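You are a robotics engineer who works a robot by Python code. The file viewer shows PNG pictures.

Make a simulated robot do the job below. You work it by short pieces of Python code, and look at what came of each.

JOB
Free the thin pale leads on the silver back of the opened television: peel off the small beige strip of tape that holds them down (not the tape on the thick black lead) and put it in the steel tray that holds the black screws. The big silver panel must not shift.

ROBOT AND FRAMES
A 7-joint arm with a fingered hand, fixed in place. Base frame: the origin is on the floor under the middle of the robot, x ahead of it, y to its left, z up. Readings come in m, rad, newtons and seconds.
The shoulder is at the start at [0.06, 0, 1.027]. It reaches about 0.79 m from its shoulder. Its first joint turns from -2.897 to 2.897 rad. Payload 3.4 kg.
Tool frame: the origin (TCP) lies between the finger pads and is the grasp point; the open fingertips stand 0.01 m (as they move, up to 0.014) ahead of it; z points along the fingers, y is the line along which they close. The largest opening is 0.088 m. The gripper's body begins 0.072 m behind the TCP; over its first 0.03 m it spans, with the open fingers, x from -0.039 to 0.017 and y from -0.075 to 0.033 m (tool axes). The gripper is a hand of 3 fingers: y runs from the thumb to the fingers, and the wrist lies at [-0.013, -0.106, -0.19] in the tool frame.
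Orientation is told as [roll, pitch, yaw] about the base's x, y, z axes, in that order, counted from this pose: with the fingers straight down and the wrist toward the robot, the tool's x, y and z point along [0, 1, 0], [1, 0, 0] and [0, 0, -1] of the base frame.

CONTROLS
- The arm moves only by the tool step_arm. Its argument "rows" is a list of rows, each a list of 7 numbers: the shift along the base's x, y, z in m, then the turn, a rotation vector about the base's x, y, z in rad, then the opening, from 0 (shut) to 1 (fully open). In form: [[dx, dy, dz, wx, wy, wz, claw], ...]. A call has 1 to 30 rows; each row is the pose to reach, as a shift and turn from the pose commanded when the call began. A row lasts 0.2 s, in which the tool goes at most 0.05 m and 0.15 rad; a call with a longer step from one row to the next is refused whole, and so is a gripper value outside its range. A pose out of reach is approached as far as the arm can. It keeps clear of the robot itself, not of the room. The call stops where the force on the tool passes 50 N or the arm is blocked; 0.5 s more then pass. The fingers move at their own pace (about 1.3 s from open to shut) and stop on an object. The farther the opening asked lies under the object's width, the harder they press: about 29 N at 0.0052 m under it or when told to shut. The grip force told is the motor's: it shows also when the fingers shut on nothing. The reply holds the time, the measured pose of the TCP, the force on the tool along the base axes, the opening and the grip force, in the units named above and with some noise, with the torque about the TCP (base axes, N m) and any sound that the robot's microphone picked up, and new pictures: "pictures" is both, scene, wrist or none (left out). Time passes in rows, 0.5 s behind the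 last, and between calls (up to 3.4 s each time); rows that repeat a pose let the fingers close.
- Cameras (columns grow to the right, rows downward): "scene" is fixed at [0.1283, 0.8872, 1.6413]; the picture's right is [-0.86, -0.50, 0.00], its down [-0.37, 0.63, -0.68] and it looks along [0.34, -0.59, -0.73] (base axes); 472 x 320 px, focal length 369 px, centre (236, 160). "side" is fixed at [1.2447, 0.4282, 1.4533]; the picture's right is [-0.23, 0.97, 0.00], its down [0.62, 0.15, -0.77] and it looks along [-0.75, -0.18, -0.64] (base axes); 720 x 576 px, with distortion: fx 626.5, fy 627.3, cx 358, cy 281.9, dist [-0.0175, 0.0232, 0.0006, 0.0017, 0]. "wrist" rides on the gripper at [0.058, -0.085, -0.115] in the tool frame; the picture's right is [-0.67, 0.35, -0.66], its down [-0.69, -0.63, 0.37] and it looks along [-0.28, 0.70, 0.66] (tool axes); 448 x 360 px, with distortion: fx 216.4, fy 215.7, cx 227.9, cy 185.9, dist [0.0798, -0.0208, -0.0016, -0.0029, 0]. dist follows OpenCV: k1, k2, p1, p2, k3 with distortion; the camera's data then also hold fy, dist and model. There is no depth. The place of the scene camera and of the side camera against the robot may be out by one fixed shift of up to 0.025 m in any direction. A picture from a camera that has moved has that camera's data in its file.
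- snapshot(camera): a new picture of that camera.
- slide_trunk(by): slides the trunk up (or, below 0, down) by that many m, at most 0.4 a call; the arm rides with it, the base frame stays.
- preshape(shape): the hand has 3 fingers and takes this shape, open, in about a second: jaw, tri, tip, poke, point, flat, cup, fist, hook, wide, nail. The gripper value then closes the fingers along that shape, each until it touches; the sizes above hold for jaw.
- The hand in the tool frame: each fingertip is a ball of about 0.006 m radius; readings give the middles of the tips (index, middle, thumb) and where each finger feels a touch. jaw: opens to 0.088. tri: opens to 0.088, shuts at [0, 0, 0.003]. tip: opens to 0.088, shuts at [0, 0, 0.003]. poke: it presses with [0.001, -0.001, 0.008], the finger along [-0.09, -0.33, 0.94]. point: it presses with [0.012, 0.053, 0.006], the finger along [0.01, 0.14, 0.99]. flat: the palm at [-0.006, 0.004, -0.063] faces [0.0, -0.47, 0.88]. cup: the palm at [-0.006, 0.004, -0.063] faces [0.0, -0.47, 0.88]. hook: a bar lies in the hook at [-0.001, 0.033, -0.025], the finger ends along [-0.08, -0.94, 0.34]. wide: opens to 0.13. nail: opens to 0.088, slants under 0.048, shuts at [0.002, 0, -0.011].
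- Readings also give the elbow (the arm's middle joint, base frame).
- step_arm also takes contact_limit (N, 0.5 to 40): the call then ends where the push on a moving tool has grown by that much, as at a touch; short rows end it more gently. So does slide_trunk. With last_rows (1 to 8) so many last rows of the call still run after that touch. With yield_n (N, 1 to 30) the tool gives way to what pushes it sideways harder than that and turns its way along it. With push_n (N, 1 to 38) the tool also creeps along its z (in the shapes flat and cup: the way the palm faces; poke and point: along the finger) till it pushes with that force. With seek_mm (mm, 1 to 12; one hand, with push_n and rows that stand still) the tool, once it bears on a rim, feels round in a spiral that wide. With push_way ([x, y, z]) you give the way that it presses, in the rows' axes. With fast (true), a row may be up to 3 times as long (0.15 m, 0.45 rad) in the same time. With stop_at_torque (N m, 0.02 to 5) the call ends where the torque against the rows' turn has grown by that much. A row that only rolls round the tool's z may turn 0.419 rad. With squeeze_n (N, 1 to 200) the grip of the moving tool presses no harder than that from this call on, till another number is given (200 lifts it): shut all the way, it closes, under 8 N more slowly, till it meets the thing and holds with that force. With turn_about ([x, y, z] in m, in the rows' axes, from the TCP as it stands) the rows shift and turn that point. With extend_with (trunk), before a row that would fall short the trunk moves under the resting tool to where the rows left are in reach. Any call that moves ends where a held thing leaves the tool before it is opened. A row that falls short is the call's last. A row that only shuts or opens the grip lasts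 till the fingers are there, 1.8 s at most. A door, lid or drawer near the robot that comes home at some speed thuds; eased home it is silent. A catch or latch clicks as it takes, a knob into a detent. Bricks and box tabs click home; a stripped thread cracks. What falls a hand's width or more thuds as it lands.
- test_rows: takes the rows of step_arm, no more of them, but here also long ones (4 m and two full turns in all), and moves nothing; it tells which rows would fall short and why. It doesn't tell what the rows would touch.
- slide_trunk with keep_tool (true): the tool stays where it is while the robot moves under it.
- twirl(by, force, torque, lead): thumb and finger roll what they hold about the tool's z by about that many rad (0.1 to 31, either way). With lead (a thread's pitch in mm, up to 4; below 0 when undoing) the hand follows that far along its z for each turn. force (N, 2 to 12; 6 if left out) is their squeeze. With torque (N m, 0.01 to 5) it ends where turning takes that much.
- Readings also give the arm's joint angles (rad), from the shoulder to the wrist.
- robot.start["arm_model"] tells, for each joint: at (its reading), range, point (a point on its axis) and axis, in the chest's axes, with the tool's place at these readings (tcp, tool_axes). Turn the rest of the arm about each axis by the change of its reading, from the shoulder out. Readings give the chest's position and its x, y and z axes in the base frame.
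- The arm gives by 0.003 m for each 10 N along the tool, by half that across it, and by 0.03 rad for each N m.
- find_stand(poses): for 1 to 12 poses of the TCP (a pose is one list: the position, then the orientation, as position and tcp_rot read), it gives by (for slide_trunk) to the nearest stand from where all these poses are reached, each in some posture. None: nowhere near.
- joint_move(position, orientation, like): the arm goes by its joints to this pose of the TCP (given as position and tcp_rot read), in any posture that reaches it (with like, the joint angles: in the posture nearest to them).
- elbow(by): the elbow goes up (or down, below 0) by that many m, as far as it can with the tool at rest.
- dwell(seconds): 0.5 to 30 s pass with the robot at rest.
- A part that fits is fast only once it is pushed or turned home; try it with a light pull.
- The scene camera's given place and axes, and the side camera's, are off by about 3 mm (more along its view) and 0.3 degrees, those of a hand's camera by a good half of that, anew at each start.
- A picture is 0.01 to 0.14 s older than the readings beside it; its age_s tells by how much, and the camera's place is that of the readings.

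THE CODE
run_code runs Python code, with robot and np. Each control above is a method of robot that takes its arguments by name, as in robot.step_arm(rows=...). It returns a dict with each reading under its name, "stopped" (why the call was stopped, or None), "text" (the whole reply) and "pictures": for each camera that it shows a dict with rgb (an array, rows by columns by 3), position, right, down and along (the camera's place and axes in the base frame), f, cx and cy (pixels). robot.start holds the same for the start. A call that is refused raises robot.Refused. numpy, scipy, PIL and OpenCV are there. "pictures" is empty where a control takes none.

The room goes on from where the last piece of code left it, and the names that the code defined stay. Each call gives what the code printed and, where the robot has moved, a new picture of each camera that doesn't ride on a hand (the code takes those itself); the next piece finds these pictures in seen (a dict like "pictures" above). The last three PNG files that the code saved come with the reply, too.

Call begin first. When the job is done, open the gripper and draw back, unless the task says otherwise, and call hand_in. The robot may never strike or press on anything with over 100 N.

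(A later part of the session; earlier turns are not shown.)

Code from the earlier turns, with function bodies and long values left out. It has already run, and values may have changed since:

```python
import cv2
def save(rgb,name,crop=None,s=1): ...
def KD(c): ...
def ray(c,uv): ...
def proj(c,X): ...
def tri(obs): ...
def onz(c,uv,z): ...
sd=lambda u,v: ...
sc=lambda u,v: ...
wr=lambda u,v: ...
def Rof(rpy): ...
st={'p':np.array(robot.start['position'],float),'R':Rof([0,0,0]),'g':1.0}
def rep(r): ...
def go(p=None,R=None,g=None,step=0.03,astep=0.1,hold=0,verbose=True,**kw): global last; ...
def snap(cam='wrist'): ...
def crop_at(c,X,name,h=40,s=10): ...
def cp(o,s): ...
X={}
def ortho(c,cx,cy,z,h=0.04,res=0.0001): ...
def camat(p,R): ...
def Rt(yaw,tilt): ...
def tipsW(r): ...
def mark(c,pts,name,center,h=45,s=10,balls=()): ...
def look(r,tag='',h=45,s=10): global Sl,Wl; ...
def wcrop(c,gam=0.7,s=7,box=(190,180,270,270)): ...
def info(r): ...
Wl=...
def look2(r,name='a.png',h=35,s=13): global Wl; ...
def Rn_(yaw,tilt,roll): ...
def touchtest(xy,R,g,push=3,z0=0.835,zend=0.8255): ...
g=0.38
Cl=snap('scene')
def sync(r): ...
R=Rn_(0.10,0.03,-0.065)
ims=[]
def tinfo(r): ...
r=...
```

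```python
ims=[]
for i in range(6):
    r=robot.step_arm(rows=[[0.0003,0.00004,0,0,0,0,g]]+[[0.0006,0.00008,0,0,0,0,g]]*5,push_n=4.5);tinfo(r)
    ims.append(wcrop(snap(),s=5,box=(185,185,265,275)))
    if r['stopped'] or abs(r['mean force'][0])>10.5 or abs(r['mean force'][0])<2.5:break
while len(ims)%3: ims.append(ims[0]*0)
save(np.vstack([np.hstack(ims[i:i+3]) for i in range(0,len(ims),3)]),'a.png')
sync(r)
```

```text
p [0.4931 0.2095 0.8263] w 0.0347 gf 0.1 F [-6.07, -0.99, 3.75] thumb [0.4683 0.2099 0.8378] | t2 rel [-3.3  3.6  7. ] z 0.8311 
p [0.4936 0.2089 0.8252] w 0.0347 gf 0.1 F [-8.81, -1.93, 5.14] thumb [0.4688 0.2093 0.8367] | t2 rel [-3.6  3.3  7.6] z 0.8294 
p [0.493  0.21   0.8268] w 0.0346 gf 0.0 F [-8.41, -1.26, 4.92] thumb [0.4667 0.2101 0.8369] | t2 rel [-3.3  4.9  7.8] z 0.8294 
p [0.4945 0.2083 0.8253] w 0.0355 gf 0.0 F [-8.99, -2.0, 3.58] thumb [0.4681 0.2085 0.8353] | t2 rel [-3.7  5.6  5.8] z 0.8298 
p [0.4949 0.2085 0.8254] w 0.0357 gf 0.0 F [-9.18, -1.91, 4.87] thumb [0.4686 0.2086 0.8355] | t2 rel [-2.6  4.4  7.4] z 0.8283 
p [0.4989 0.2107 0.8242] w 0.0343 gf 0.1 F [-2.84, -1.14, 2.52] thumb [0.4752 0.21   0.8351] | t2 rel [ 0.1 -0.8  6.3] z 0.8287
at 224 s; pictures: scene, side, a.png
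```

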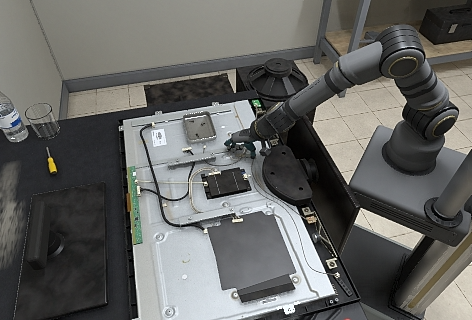

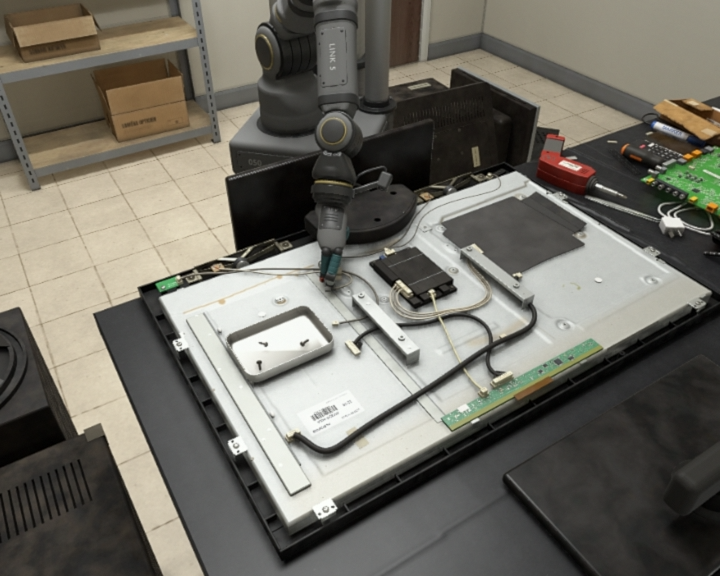

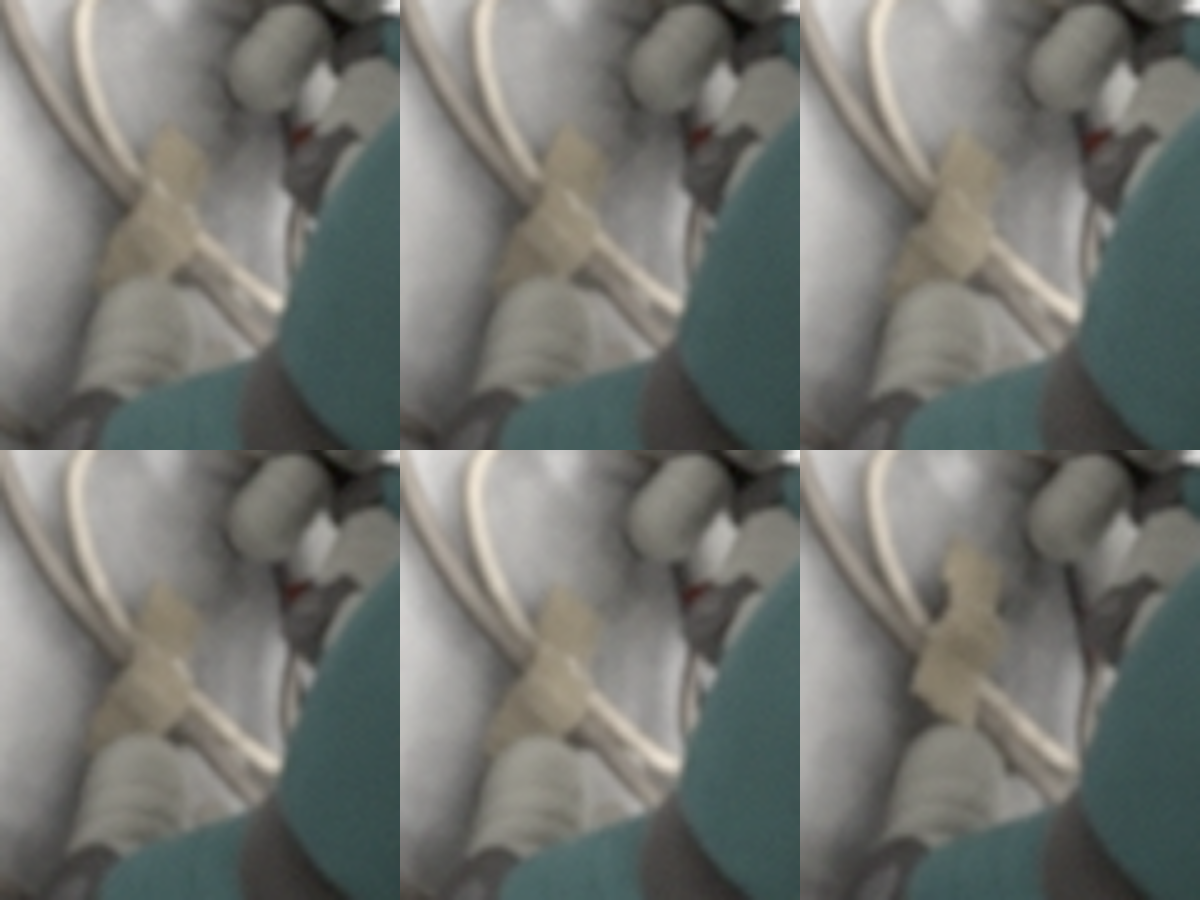

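```python
Wc=snap();save(wcrop(Wc,s=10,box=(185,180,270,275)),'c.png')
r=go(st['p']+[-0.001,0,0.004],step=0.002,verbose=False)
r=go(st['p']+[0,0,0.025],step=0.006,hold=3)
V1=snap()
r=go([0.505,0.18,0.875],Rof([0,0,0.1]),hold=4)
V2=snap()
T1=np.array([0.497,0.212,0.832])
crop_at(V1,T1,'a.png',35,13);crop_at(V2,T1,'b.png',35,13)
```

```text
t 227.1 p [0.4988 0.2086 0.8539] rot [-0.038 -0.029  0.1  ] F [0.5, -0.2, 0.7] w 0.0345 gf 0.0 stop None
t 228.4 p [0.5054 0.1783 0.8762] rot [ 0.001 -0.003  0.099] F [-0.2, 0.0, -0.7] w 0.0345 gf 0.0 stop None
a.png origin 159 197 scale 13
b.png origin 112 182 scale 13
at 228 s; pictures: scene, side, c.png, a.png, b.png
```

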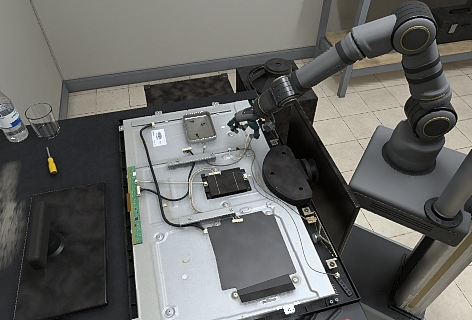

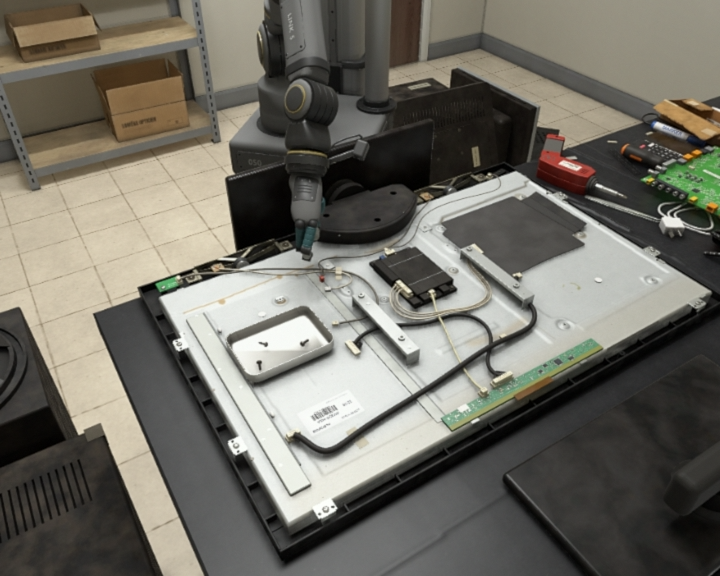

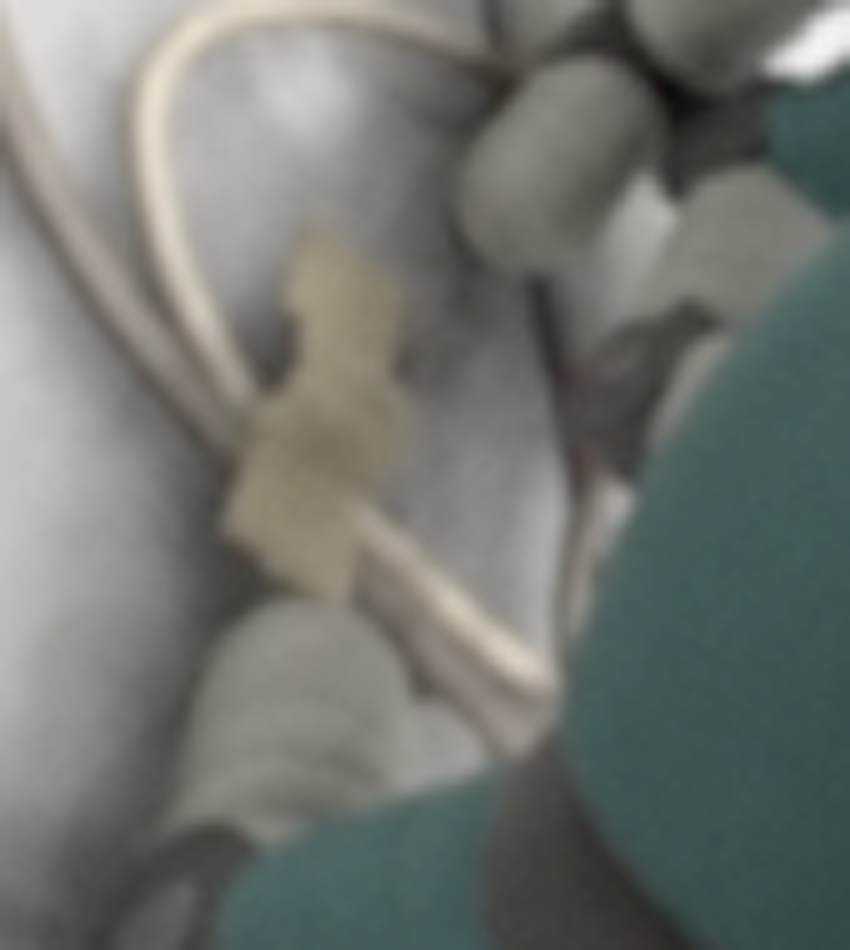

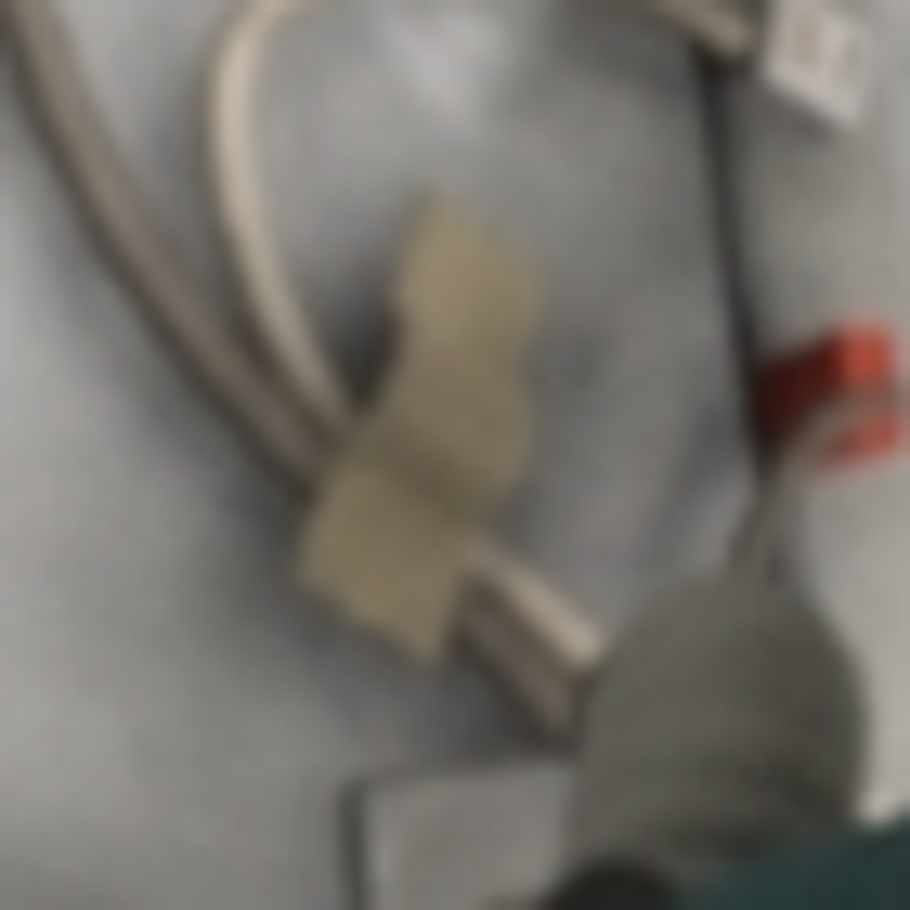

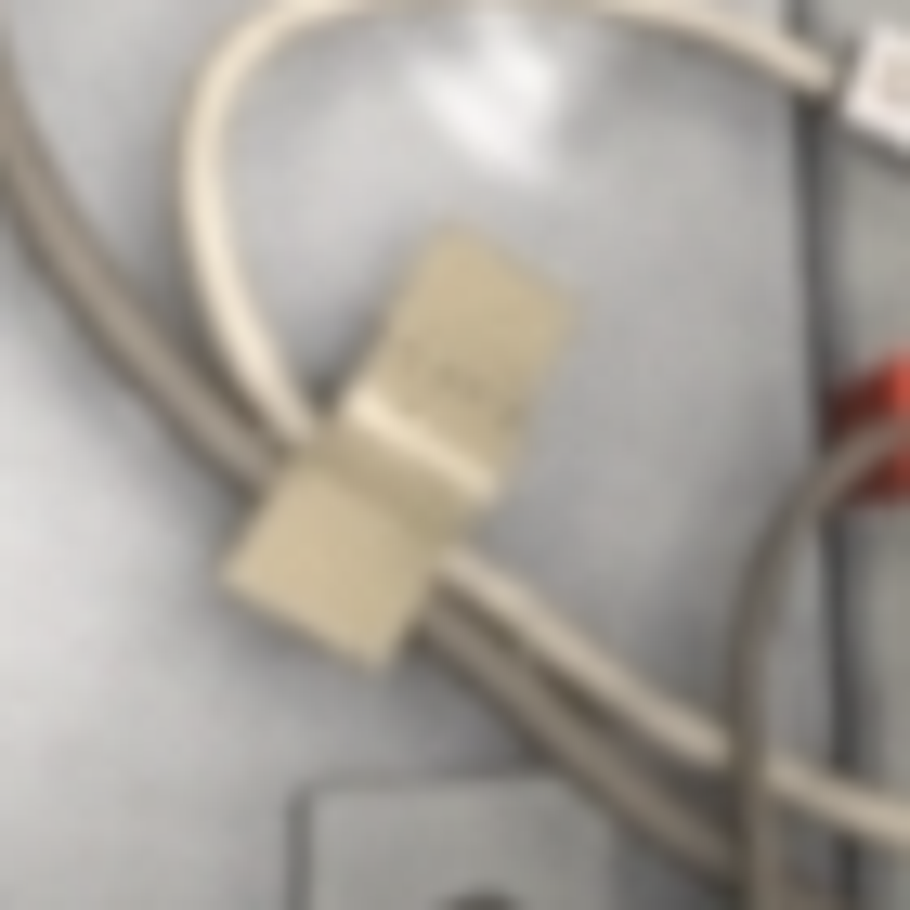

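```python
r=go([0.51,0.18,0.91],Rt(-0.6,0.85),g=0.3)
r=go([0.51,0.17,0.865],hold=3,step=0.015,contact_limit=4)
V3=snap();crop_at(V3,T1,'a.png',36,13)
crop_at(V3,np.array([0.505,0.19,0.835]),'b.png',45,10)
r=go([0.51,0.18,0.90],verbose=False)
r=go([0.51,0.195,0.875],Rof([0,0,-1.2]),hold=4)
V4=snap();crop_at(V4,T1,'c.png',45,10)
```

```text
t 231.2 p [0.5091 0.1784 0.9095] rot [-0.843  0.005 -0.605] F [0.0, 0.7, 0.4] w 0.0273 gf 0.1 stop None
t 233.8 p [0.5083 0.1699 0.8657] rot [-0.844  0.002 -0.605] F [-0.3, -0.4, -0.2] w 0.0273 gf 0.0 stop None
a.png origin 100 187 scale 13
b.png origin 120 170 scale 10
t 237.7 p [0.5096 0.1944 0.8758] rot [ 0.007  0.004 -1.198] F [-0.1, -0.1, 0.2] w 0.0273 gf 0.1 stop None
c.png origin 129 220 scale 10
at 238 s; pictures: scene, side, a.png, b.png, c.png
```

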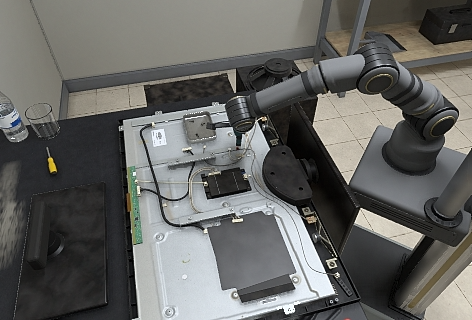

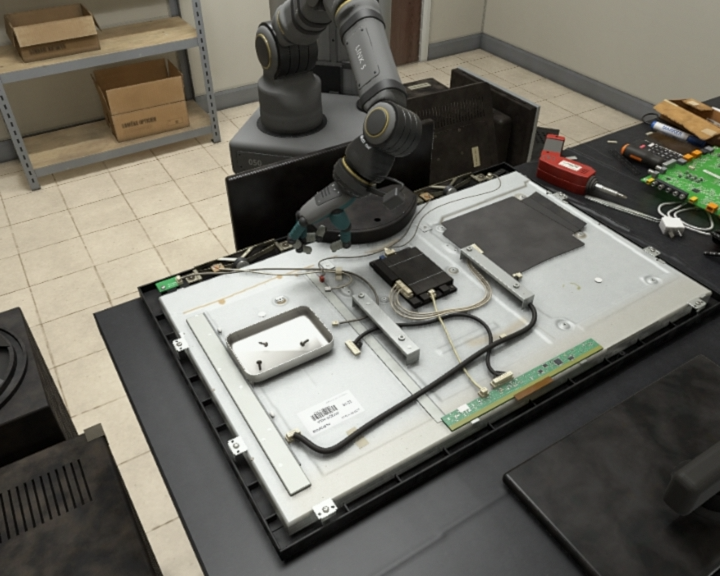

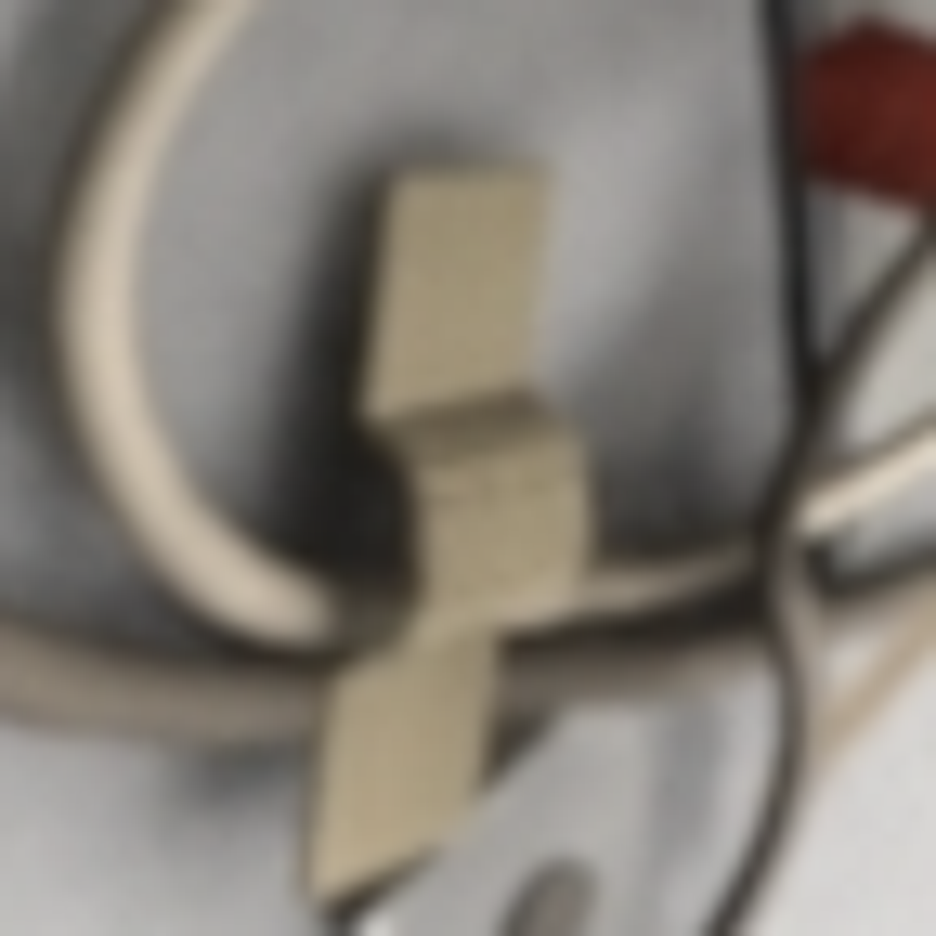

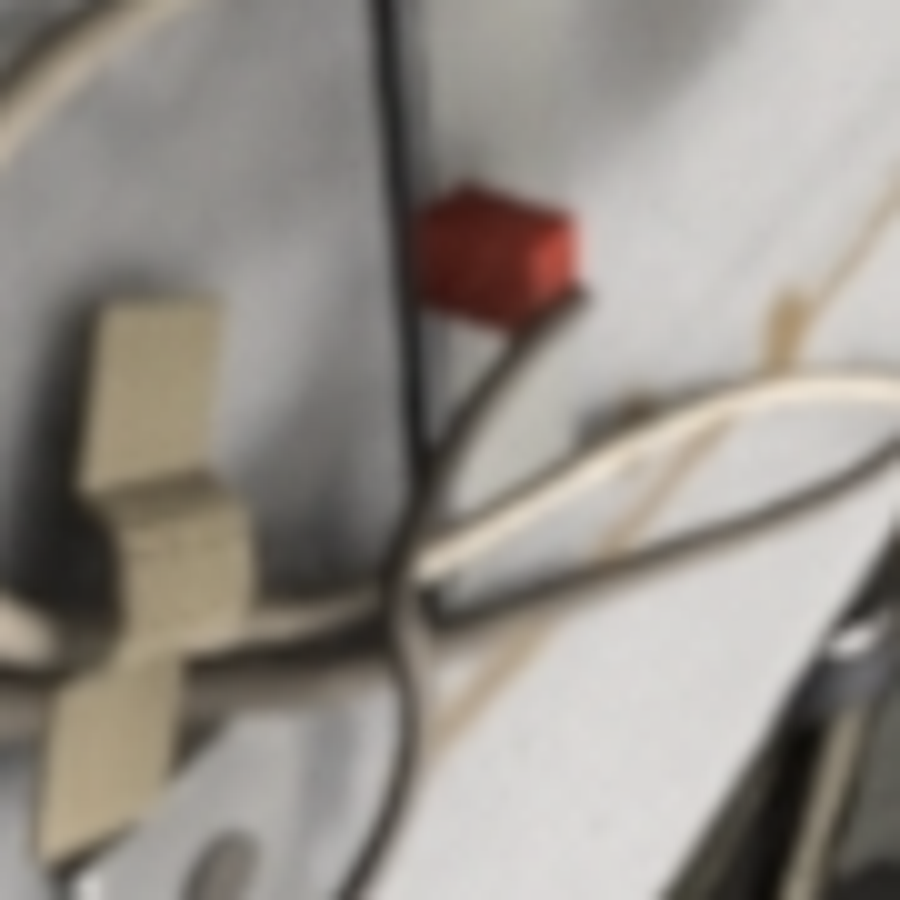

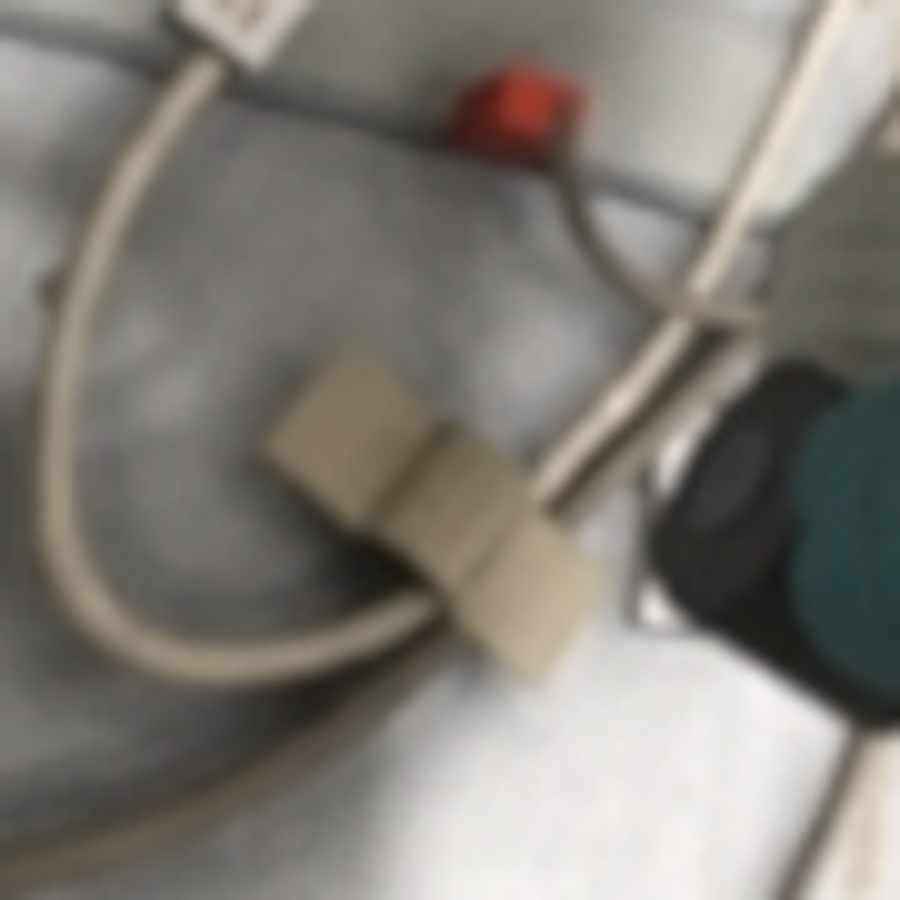

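```python
g1=cp((159,197),13);g2=cp((112,182),13);g3=cp((100,187),13);g4=cp((129,220),10)
cor2={'A':[(428,180),(452,218),(392,172),(260,445)],'B':[(552,272),(585,302),(556,160),(350,342)],'C':[(295,575),(220,578),(312,905),(540,692)],'D':[(437,668),(378,675),(478,820),(607,582)],
'foldA':[(392,305),None,(360,415),(357,530)],'foldB':[None,None,(527,392),(445,422)],'foldC':[(345,445),(315,455),(335,680),(455,597)],'topC':[None,(345,405),(420,610),None],'topD':[None,(497,490),(585,595),None]}
X0=dict(X);X={}
for k,l in cor2.items():
    X[k],e=tri([(c,f(*uv)) for c,f,uv in zip([V1,V2,V3,V4],[g1,g2,g3,g4],l) if uv]);print(k,X[k],e)
far=(X['A']+X['B'])/2;near=(X['C']+X['D'])/2;print(far,near,np.linalg.norm(far-near),np.arctan2(*(far-near)[[1,0]]))
g3b=cp((120,170),10)
print('plug top',*tri([(V3,g3b(560,280)),(V4,g4(555,110)),(V1,g1(870,400))]))
print('plug bot',*tri([(V3,g3b(430,255)),(V4,g4(475,130)),(V1,g1(775,415))]))
save(np.hstack([ortho(V2,0.495,0.21,0.832),ortho(V4,0.495,0.21,0.832)]),'a.png')
```

```text
A [0.5079 0.2245 0.8319] [0.0009 0.0009 0.0004 0.0004]
B [0.5102 0.2151 0.8321] [0.0007 0.0006 0.0005 0.0005]
C [0.4814 0.2178 0.8362] [0.0005 0.0004 0.0002 0.0003]
D [0.4839 0.2082 0.8356] [0.0005 0.0006 0.0003 0.0007]
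foldA [0.499  0.2226 0.8336] [0.0004 0.0005 0.0005]
foldB [0.5007 0.2121 0.8326] [0.0002 0.0002]
foldC [0.4901 0.2193 0.8345] [0.0006 0.0006 0.0007 0.0003]
topC [0.4927 0.2197 0.8365] [0.0001 0.0001]
topD [0.4943 0.2108 0.8378] [0.0003 0.0003]
[0.509  0.2198 0.832 ] [0.4826 0.213  0.8359] 0.027536677446133282 0.2520033412302726
plug top [0.5168 0.1956 0.8399] [0.0005 0.0007 0.0002]
plug bot [0.5171 0.1969 0.8316] [0.0008 0.0007 0.0002]
at 238 s; pictures: a.png
```

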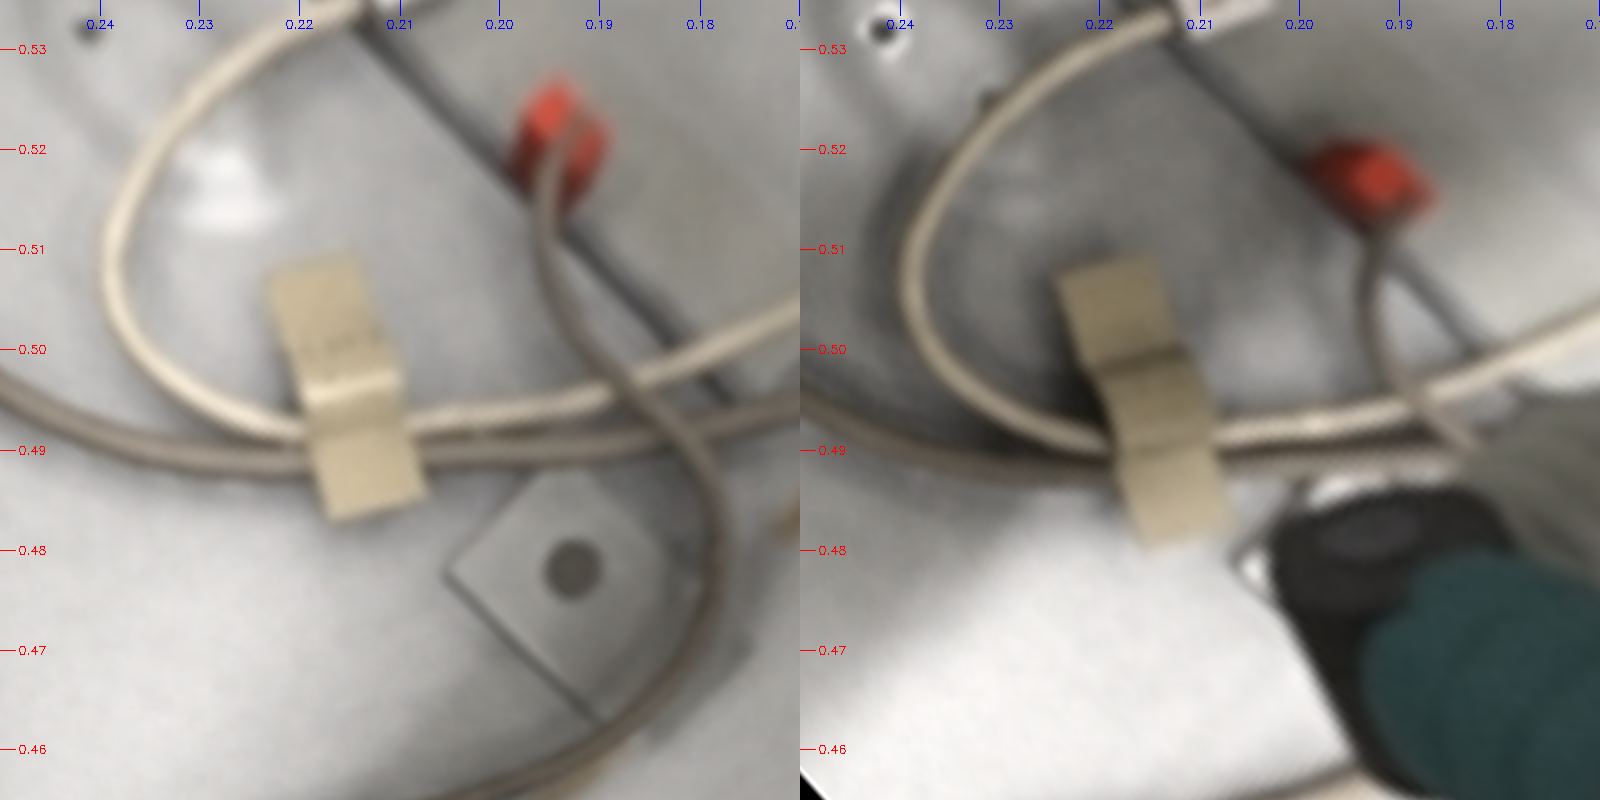

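```python
sync(r)
r=go([0.497,0.216,0.885],Rof([0,0,-1.32]))
r=robot.preshape(shape='tip');st['g']=1
r=go(g=0.17,hold=5,squeeze_n=2);info(r)
H=np.array([0.4958,0.2163,0.837])
r=go([0.4955,0.2163,0.852],step=0.008,hold=4,contact_limit=2.5);info(r)
def look3(r,name='a.png',h=35,s=13):
    global Wl
    Wl=snap();tp=tipsW(r);print('tips',tp[0],tp[2])
    c=dict(Wl);c['rgb']=(np.clip(Wl['rgb']/255*1.25,0,1)**0.75*255).astype(np.uint8)
    mark(c,list(X.values()),name,(tp[0]+tp[2])/2,h,s,balls=tp[[0,2]])
look3(r,h=42,s=11)
Sl=snap('side');save(Sl['rgb'],'b.png',(305,245,365,295),16)
```

```text
t 238.7 p [0.4966 0.2171 0.8855] rot [ 0.    -0.002 -1.324] F [-0.1, 0.1, 0.8] w 0.0273 gf 0.1 stop None
t 242.4 p [0.4965 0.2158 0.885 ] rot [-0.001 -0.001 -1.325] F [-0.2, 0.0, 0.0] w 0.0135 gf 0.1 stop None
[0.4965, 0.2158, 0.885] w 0.0135 gf 0.1 [-0.0002, 0.0136, 0.0036] [0.0006, -0.0134, 0.0026] touch None F [-0.06, -0.21, -0.25] None
t 244.7 p [0.4951 0.2156 0.8531] rot [-0.001 -0.001 -1.325] F [-0.2, -0.9, 0.3] w 0.0135 gf 0.1 stop None
[0.4951, 0.2156, 0.8531] w 0.0135 gf 0.1 [-0.0002, 0.0136, 0.0036] [0.0006, -0.0134, 0.0026] touch None F [-0.28, 0.06, -0.26] None
tips [0.4982 0.2024 0.8495] [0.4924 0.2287 0.8505]
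a.png origin 172 185 scale 11
at 245 s; pictures: scene, side, a.png, b.png
```

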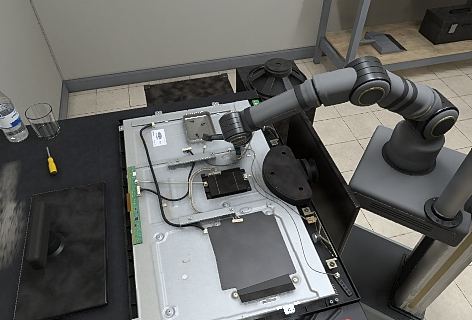

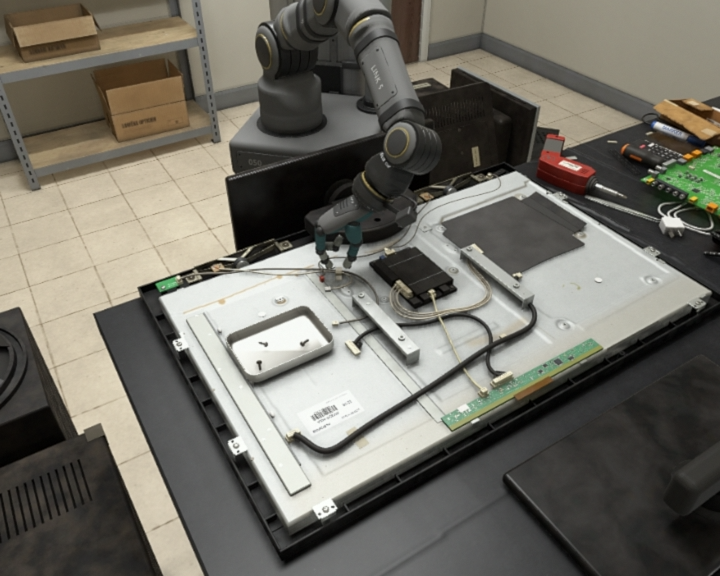

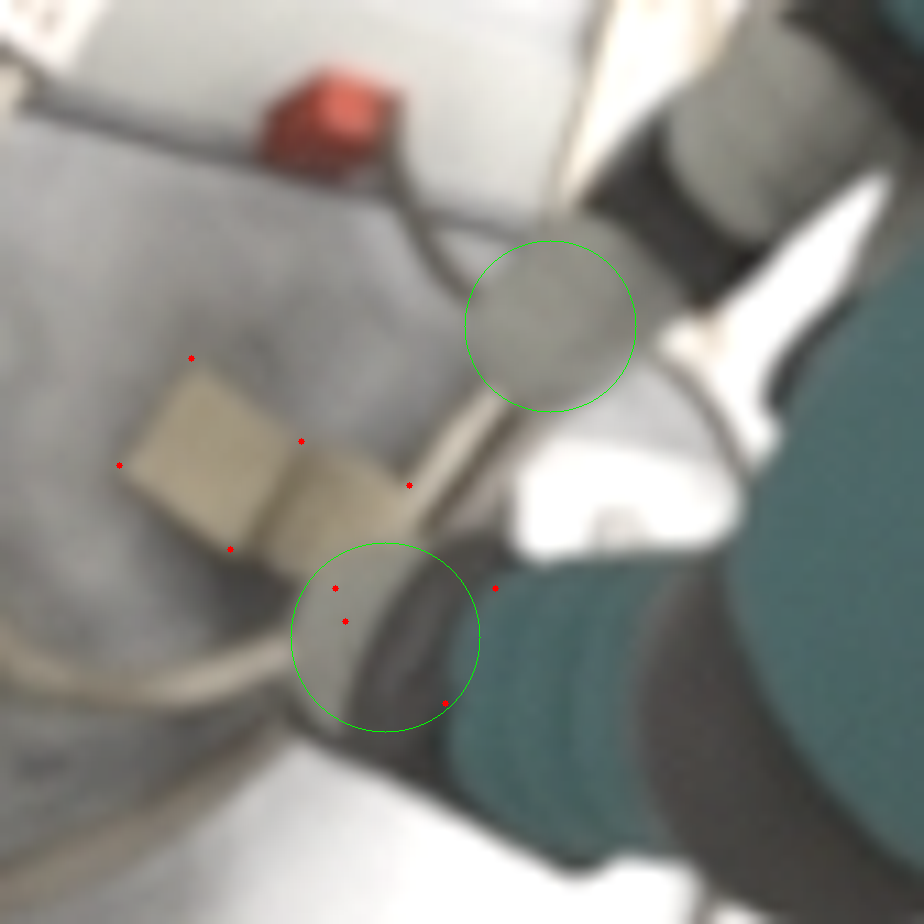

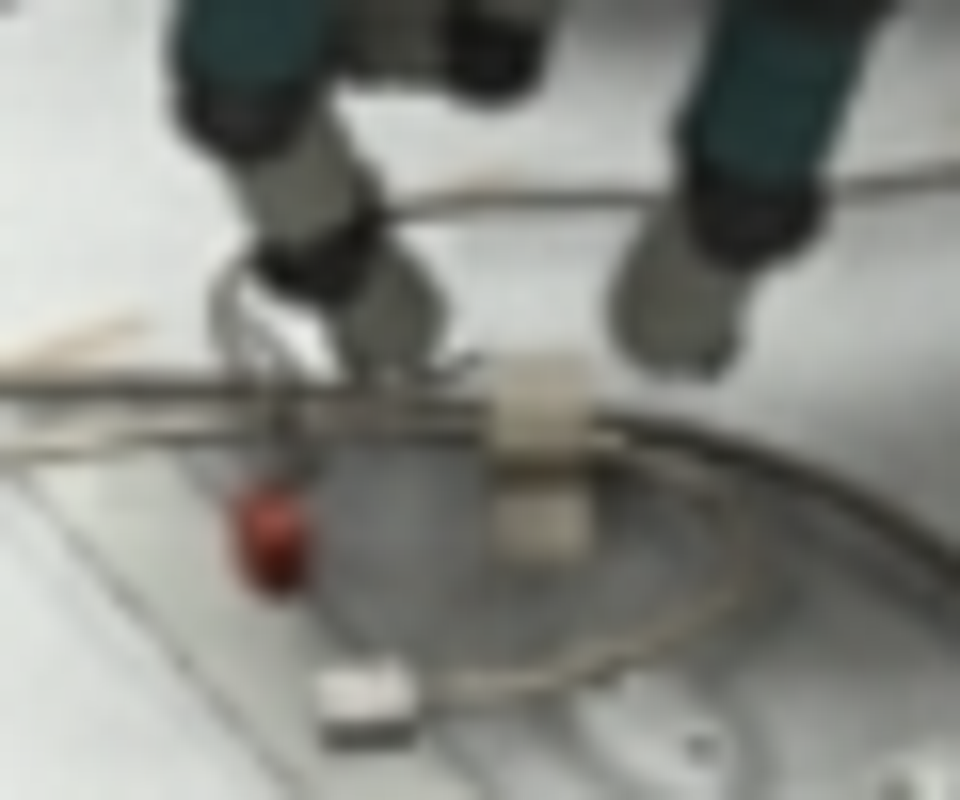

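```python
r=go([0.4960,0.2175,0.852],hold=1,verbose=False)
r=go([0.4960,0.2175,0.8400],step=0.001,hold=3,contact_limit=1.8);tinfo(r)
look3(r,h=42,s=11)
Sl=snap('side');save(Sl['rgb'],'b.png',(305,245,365,295),16)
```

```text
t 248.7 p [0.4963 0.2173 0.8424] rot [-0.001 -0.001 -1.325] F [0.3, 0.0, 0.3] w 0.0139 gf 0.1 stop stopped in row 14: the force on the tool changed by as much as was asked; the commanded pose now lies on the row's line, as far along as the tool got
p [0.4963 0.2173 0.8424] w 0.0139 gf 0.1 F None thumb [0.4931 0.2321 0.839 ] stopped in row 14: the force on the tool changed by as much as was asked; the commanded pose now lies on the row's line, as far along as the tool got
tips [0.4994 0.2041 0.8388] [0.4931 0.2321 0.839 ]
a.png origin 170 185 scale 11
at 249 s; pictures: scene, side, a.png, b.png
```

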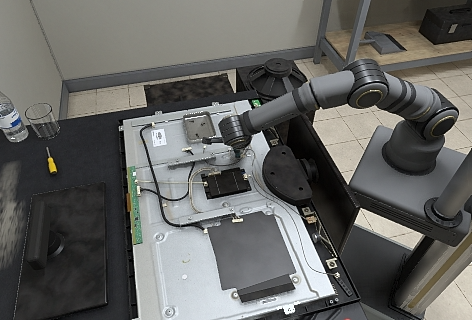

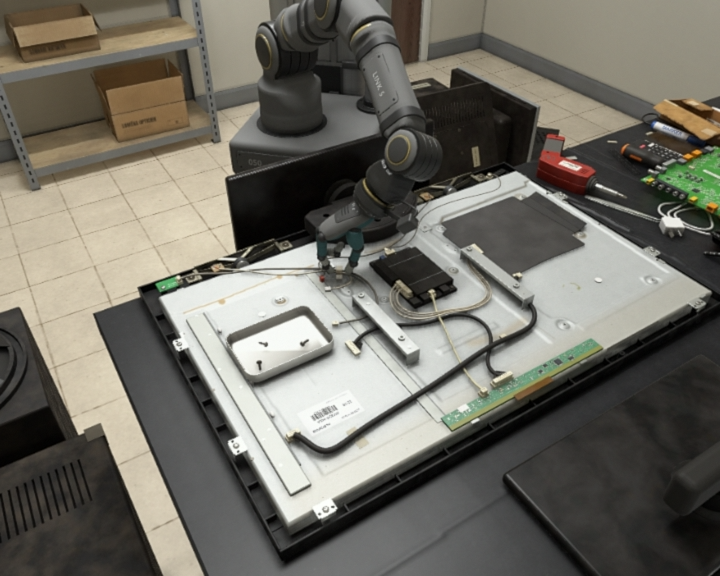

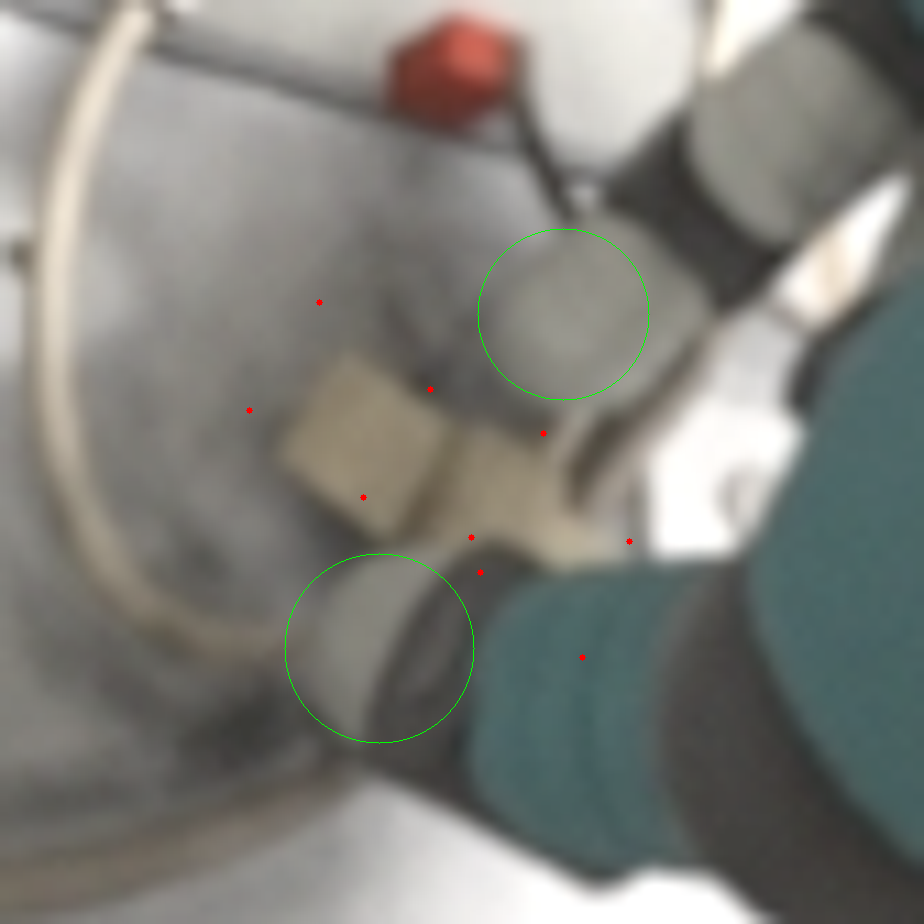

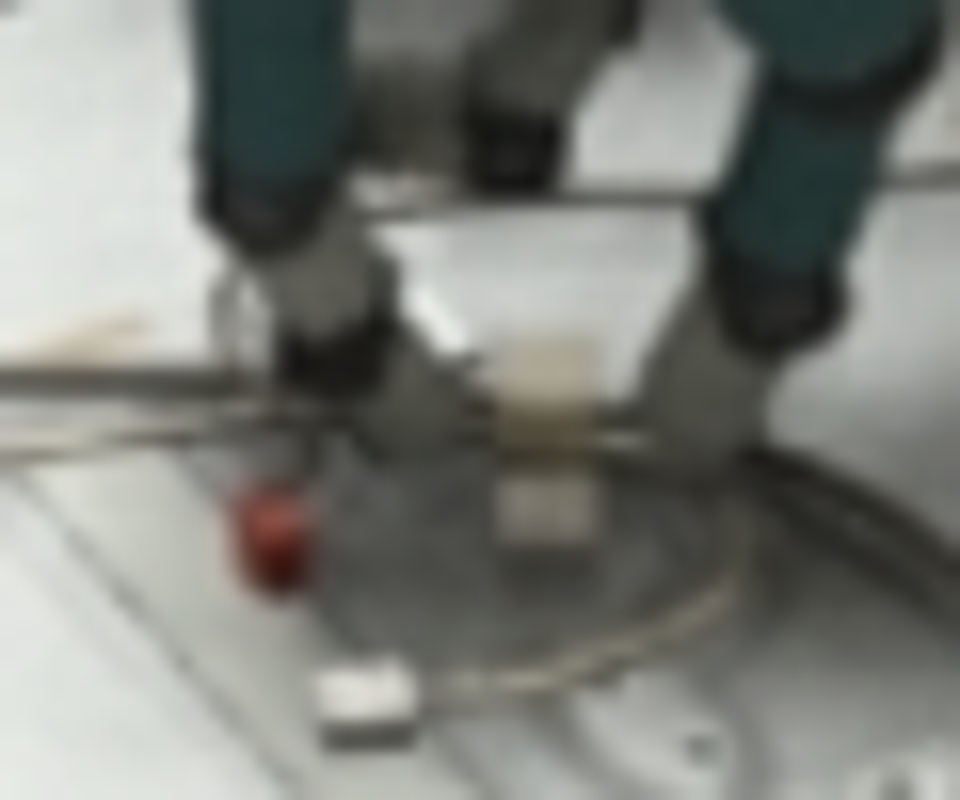

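```python
f=cp((170,185),11)
A=onz(Wl,f(277,445),0.8315);B=onz(Wl,f(347,350),0.8315);fA=onz(Wl,f(392,540),0.833);fB=onz(Wl,f(460,425),0.833)
print(A,B,fA,fB)
ax=(A+B-fA-fB)[:2];ax/=np.linalg.norm(ax);print(ax,'hump',((A+B)/2)[:2]-ax*0.014)
r=robot.step_arm(rows=[[0,0,0.0005,0,0,0,0.17],[-0.001,-0.0006,0.0005,0,0,0,0.17],[-0.0018,-0.0012,0.0003,0,0,0,0.17],[-0.0018,-0.0012,0,0,0,0,0.17],[-0.0018,-0.0012,0,0,0,0,0.17]]);tinfo(r)
ims=[];ims2=[]
def both():
    ims.append(wcrop(snap(),s=6,box=(180,195,250,265)));ims2.append(cv2.resize(snap('side')['rgb'][255:290,320:355],None,fx=12,fy=12,interpolation=cv2.INTER_CUBIC))
both()
for gg in (0.125,0.085):
    r=robot.step_arm(rows=[[0,0,0,0,0,0,gg]]*5,squeeze_n=2);tinfo(r);both()
save(np.vstack([np.hstack(ims),np.hstack(ims2)]),'a.png')
sync(r);st['g']=gg
```

```text
[0.505  0.2241 0.8315] [0.5064 0.2151 0.8315] [0.4955 0.2223 0.833 ] [0.4976 0.2123 0.833 ]
[0.969  0.2472] hump [0.4921 0.2161]
p [0.4941 0.2171 0.8418] w 0.0140 gf 0.0 F None thumb [0.4909 0.2319 0.8384] 
p [0.4941 0.2172 0.8416] w 0.0138 gf 0.1 F [0.11, -0.22, 0.05] thumb [0.4919 0.2284 0.84  ] 
p [0.4941 0.2173 0.8416] w 0.0065 gf 0.1 F [-0.12, 0.02, 0.01] thumb [0.4918 0.2268 0.839 ]
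at 253 s; pictures: scene, side, a.png
```

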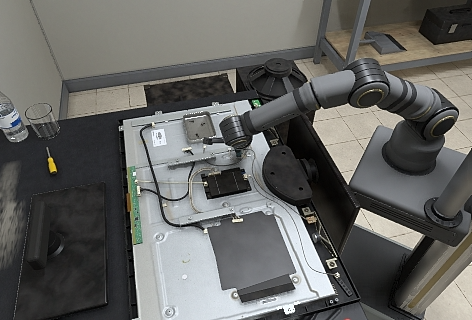

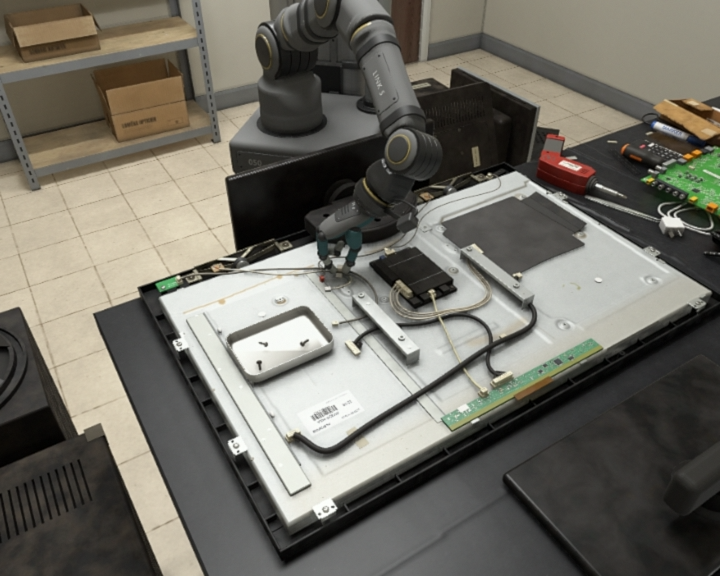

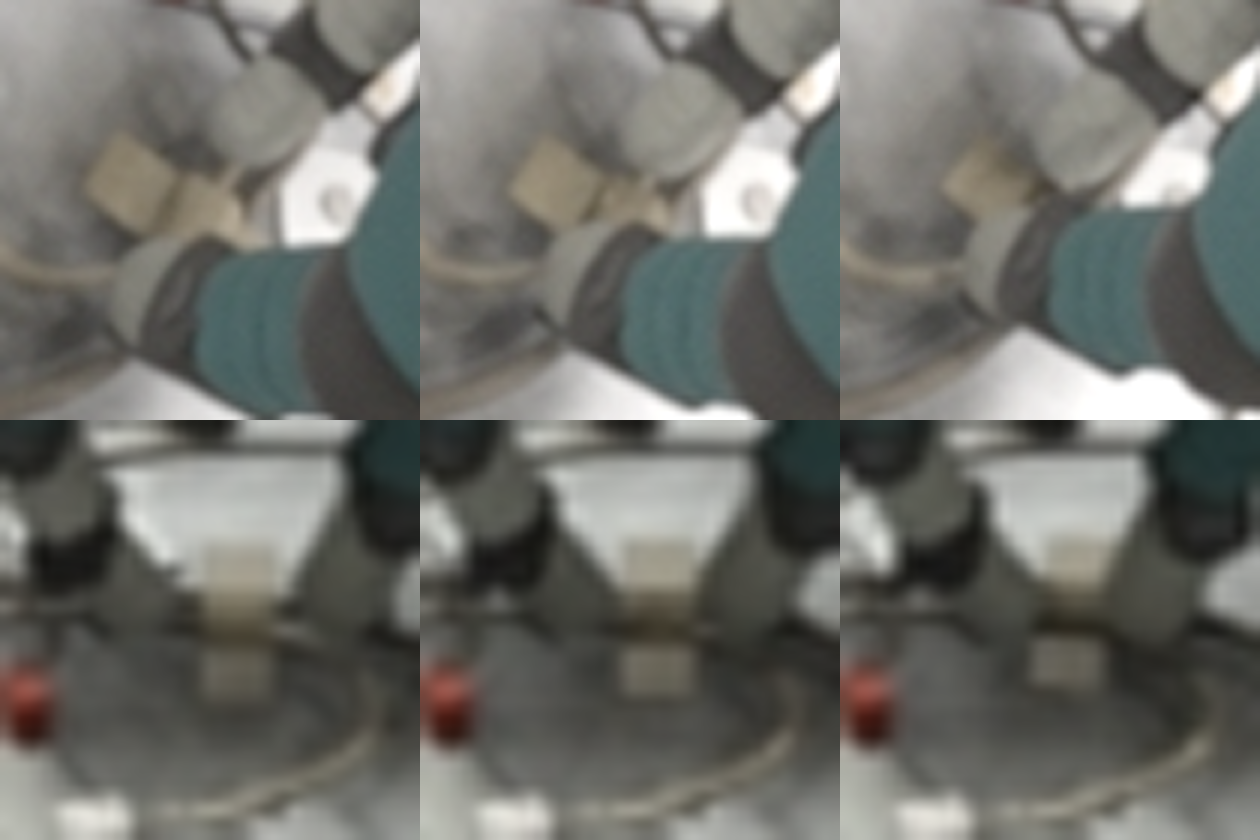

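```python
ims=[];ims2=[]
for gg in (0.045,0.0):
    r=robot.step_arm(rows=[[0,0,0,0,0,0,gg]]*6,squeeze_n=2);tinfo(r);both();print(r['fingertips'])
    if r['grasp_force']>1.2: break
save(np.vstack([np.hstack(ims),np.hstack(ims2)]),'a.png')
sync(r);st['g']=gg
```

```text
p [0.4941 0.2172 0.8416] w 0.0055 gf 0.1 F [-0.09, 0.0, -0.04] thumb [0.4917 0.2266 0.8394] 
[[0.0006, 0.0067, 0.003], [-0.0083, -0.0035, -0.0394], [0.0, -0.0097, 0.0022]]
p [0.4941 0.2172 0.8416] w 0.0001 gf 2.1 F [0.05, 0.13, 0.03] thumb [0.4924 0.2234 0.8391] 
[[0.0008, 0.003, 0.0029], [-0.0085, -0.0029, -0.0419], [-0.0001, -0.0064, 0.0025]]
at 256 s; pictures: scene, side, a.png
```

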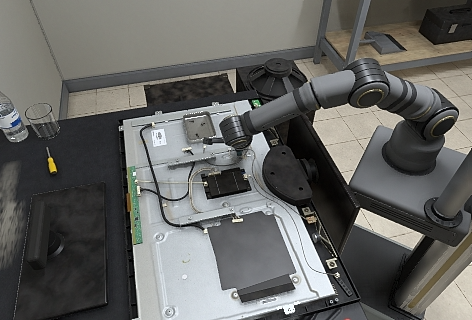

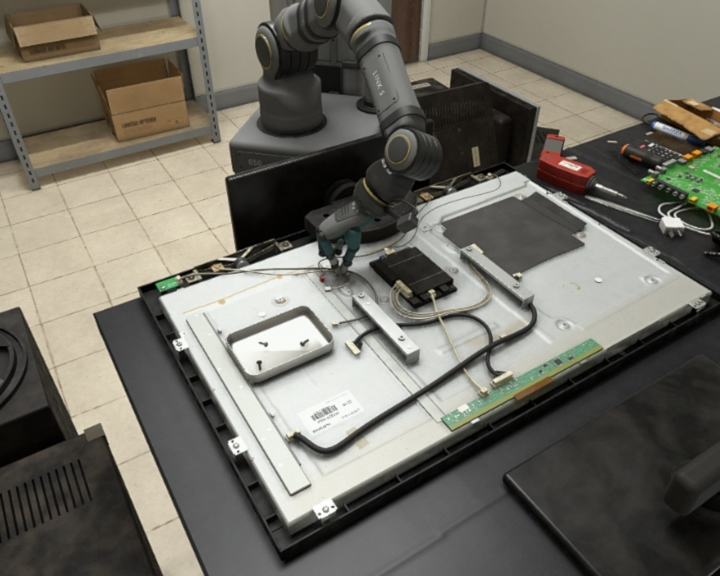

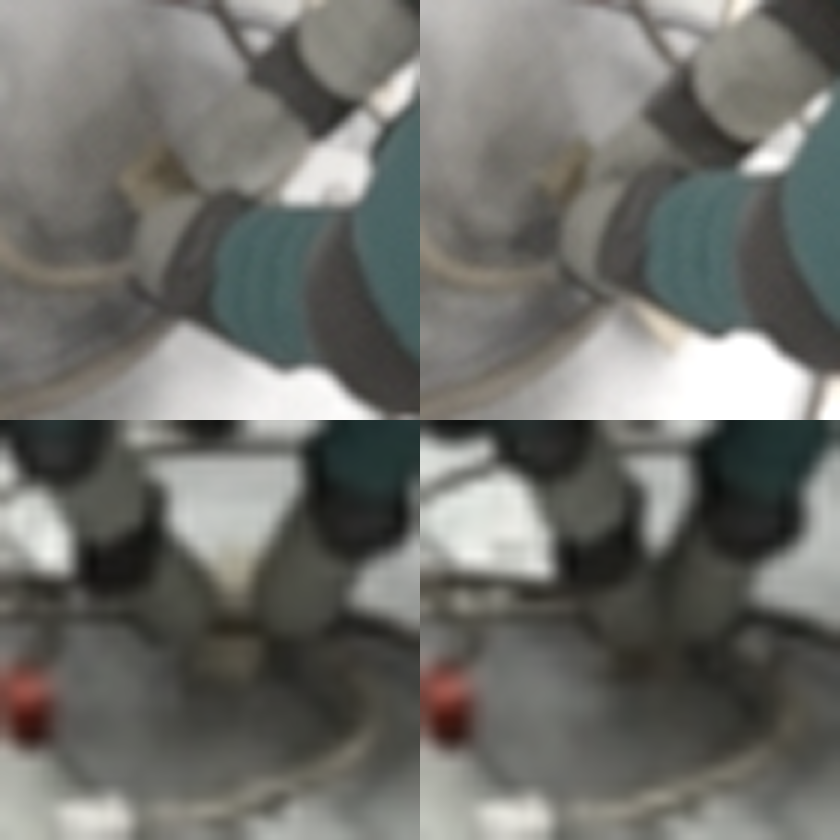

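```python
r=go(st['p']+[0,0,0.015],step=0.002,hold=2);tinfo(r)
look3(r,h=42,s=11)
r=go([0.505,0.195,0.878],hold=4)
V4=snap()
r=go([0.505,0.18,0.878],Rof([0,0,0.1]),hold=4)
V2=snap()
T1=np.array([0.49,0.213,0.832])
crop_at(V4,T1,'b.png',35,13);crop_at(V2,T1,'c.png',35,13)
```

```text
t 258.1 p [0.4944 0.2167 0.8568] rot [-0.001 -0.001 -1.325] F [-0.1, -0.3, 0.4] w 0.0001 gf 1.7 stop None
p [0.4944 0.2167 0.8568] w 0.0001 gf 1.7 F [-0.2, 0.1, 0.12] thumb [0.4927 0.2229 0.8543] 
tips [0.4966 0.2136 0.8531] [0.4927 0.2229 0.8543]
a.png origin 169 186 scale 11
t 259.4 p [0.5044 0.1936 0.8775] rot [-0.001 -0.001 -1.325] F [-0.3, -0.5, -0.5] w 0.0001 gf 2.1 stop None
t 263.3 p [0.5049 0.1805 0.8782] rot [-0.002 -0.007  0.095] F [0.1, 0.1, 0.2] w 0.0001 gf 1.8 stop None
b.png origin 142 236 scale 13
c.png origin 105 189 scale 13
at 263 s; pictures: scene, side, a.png, b.png, c.png
```

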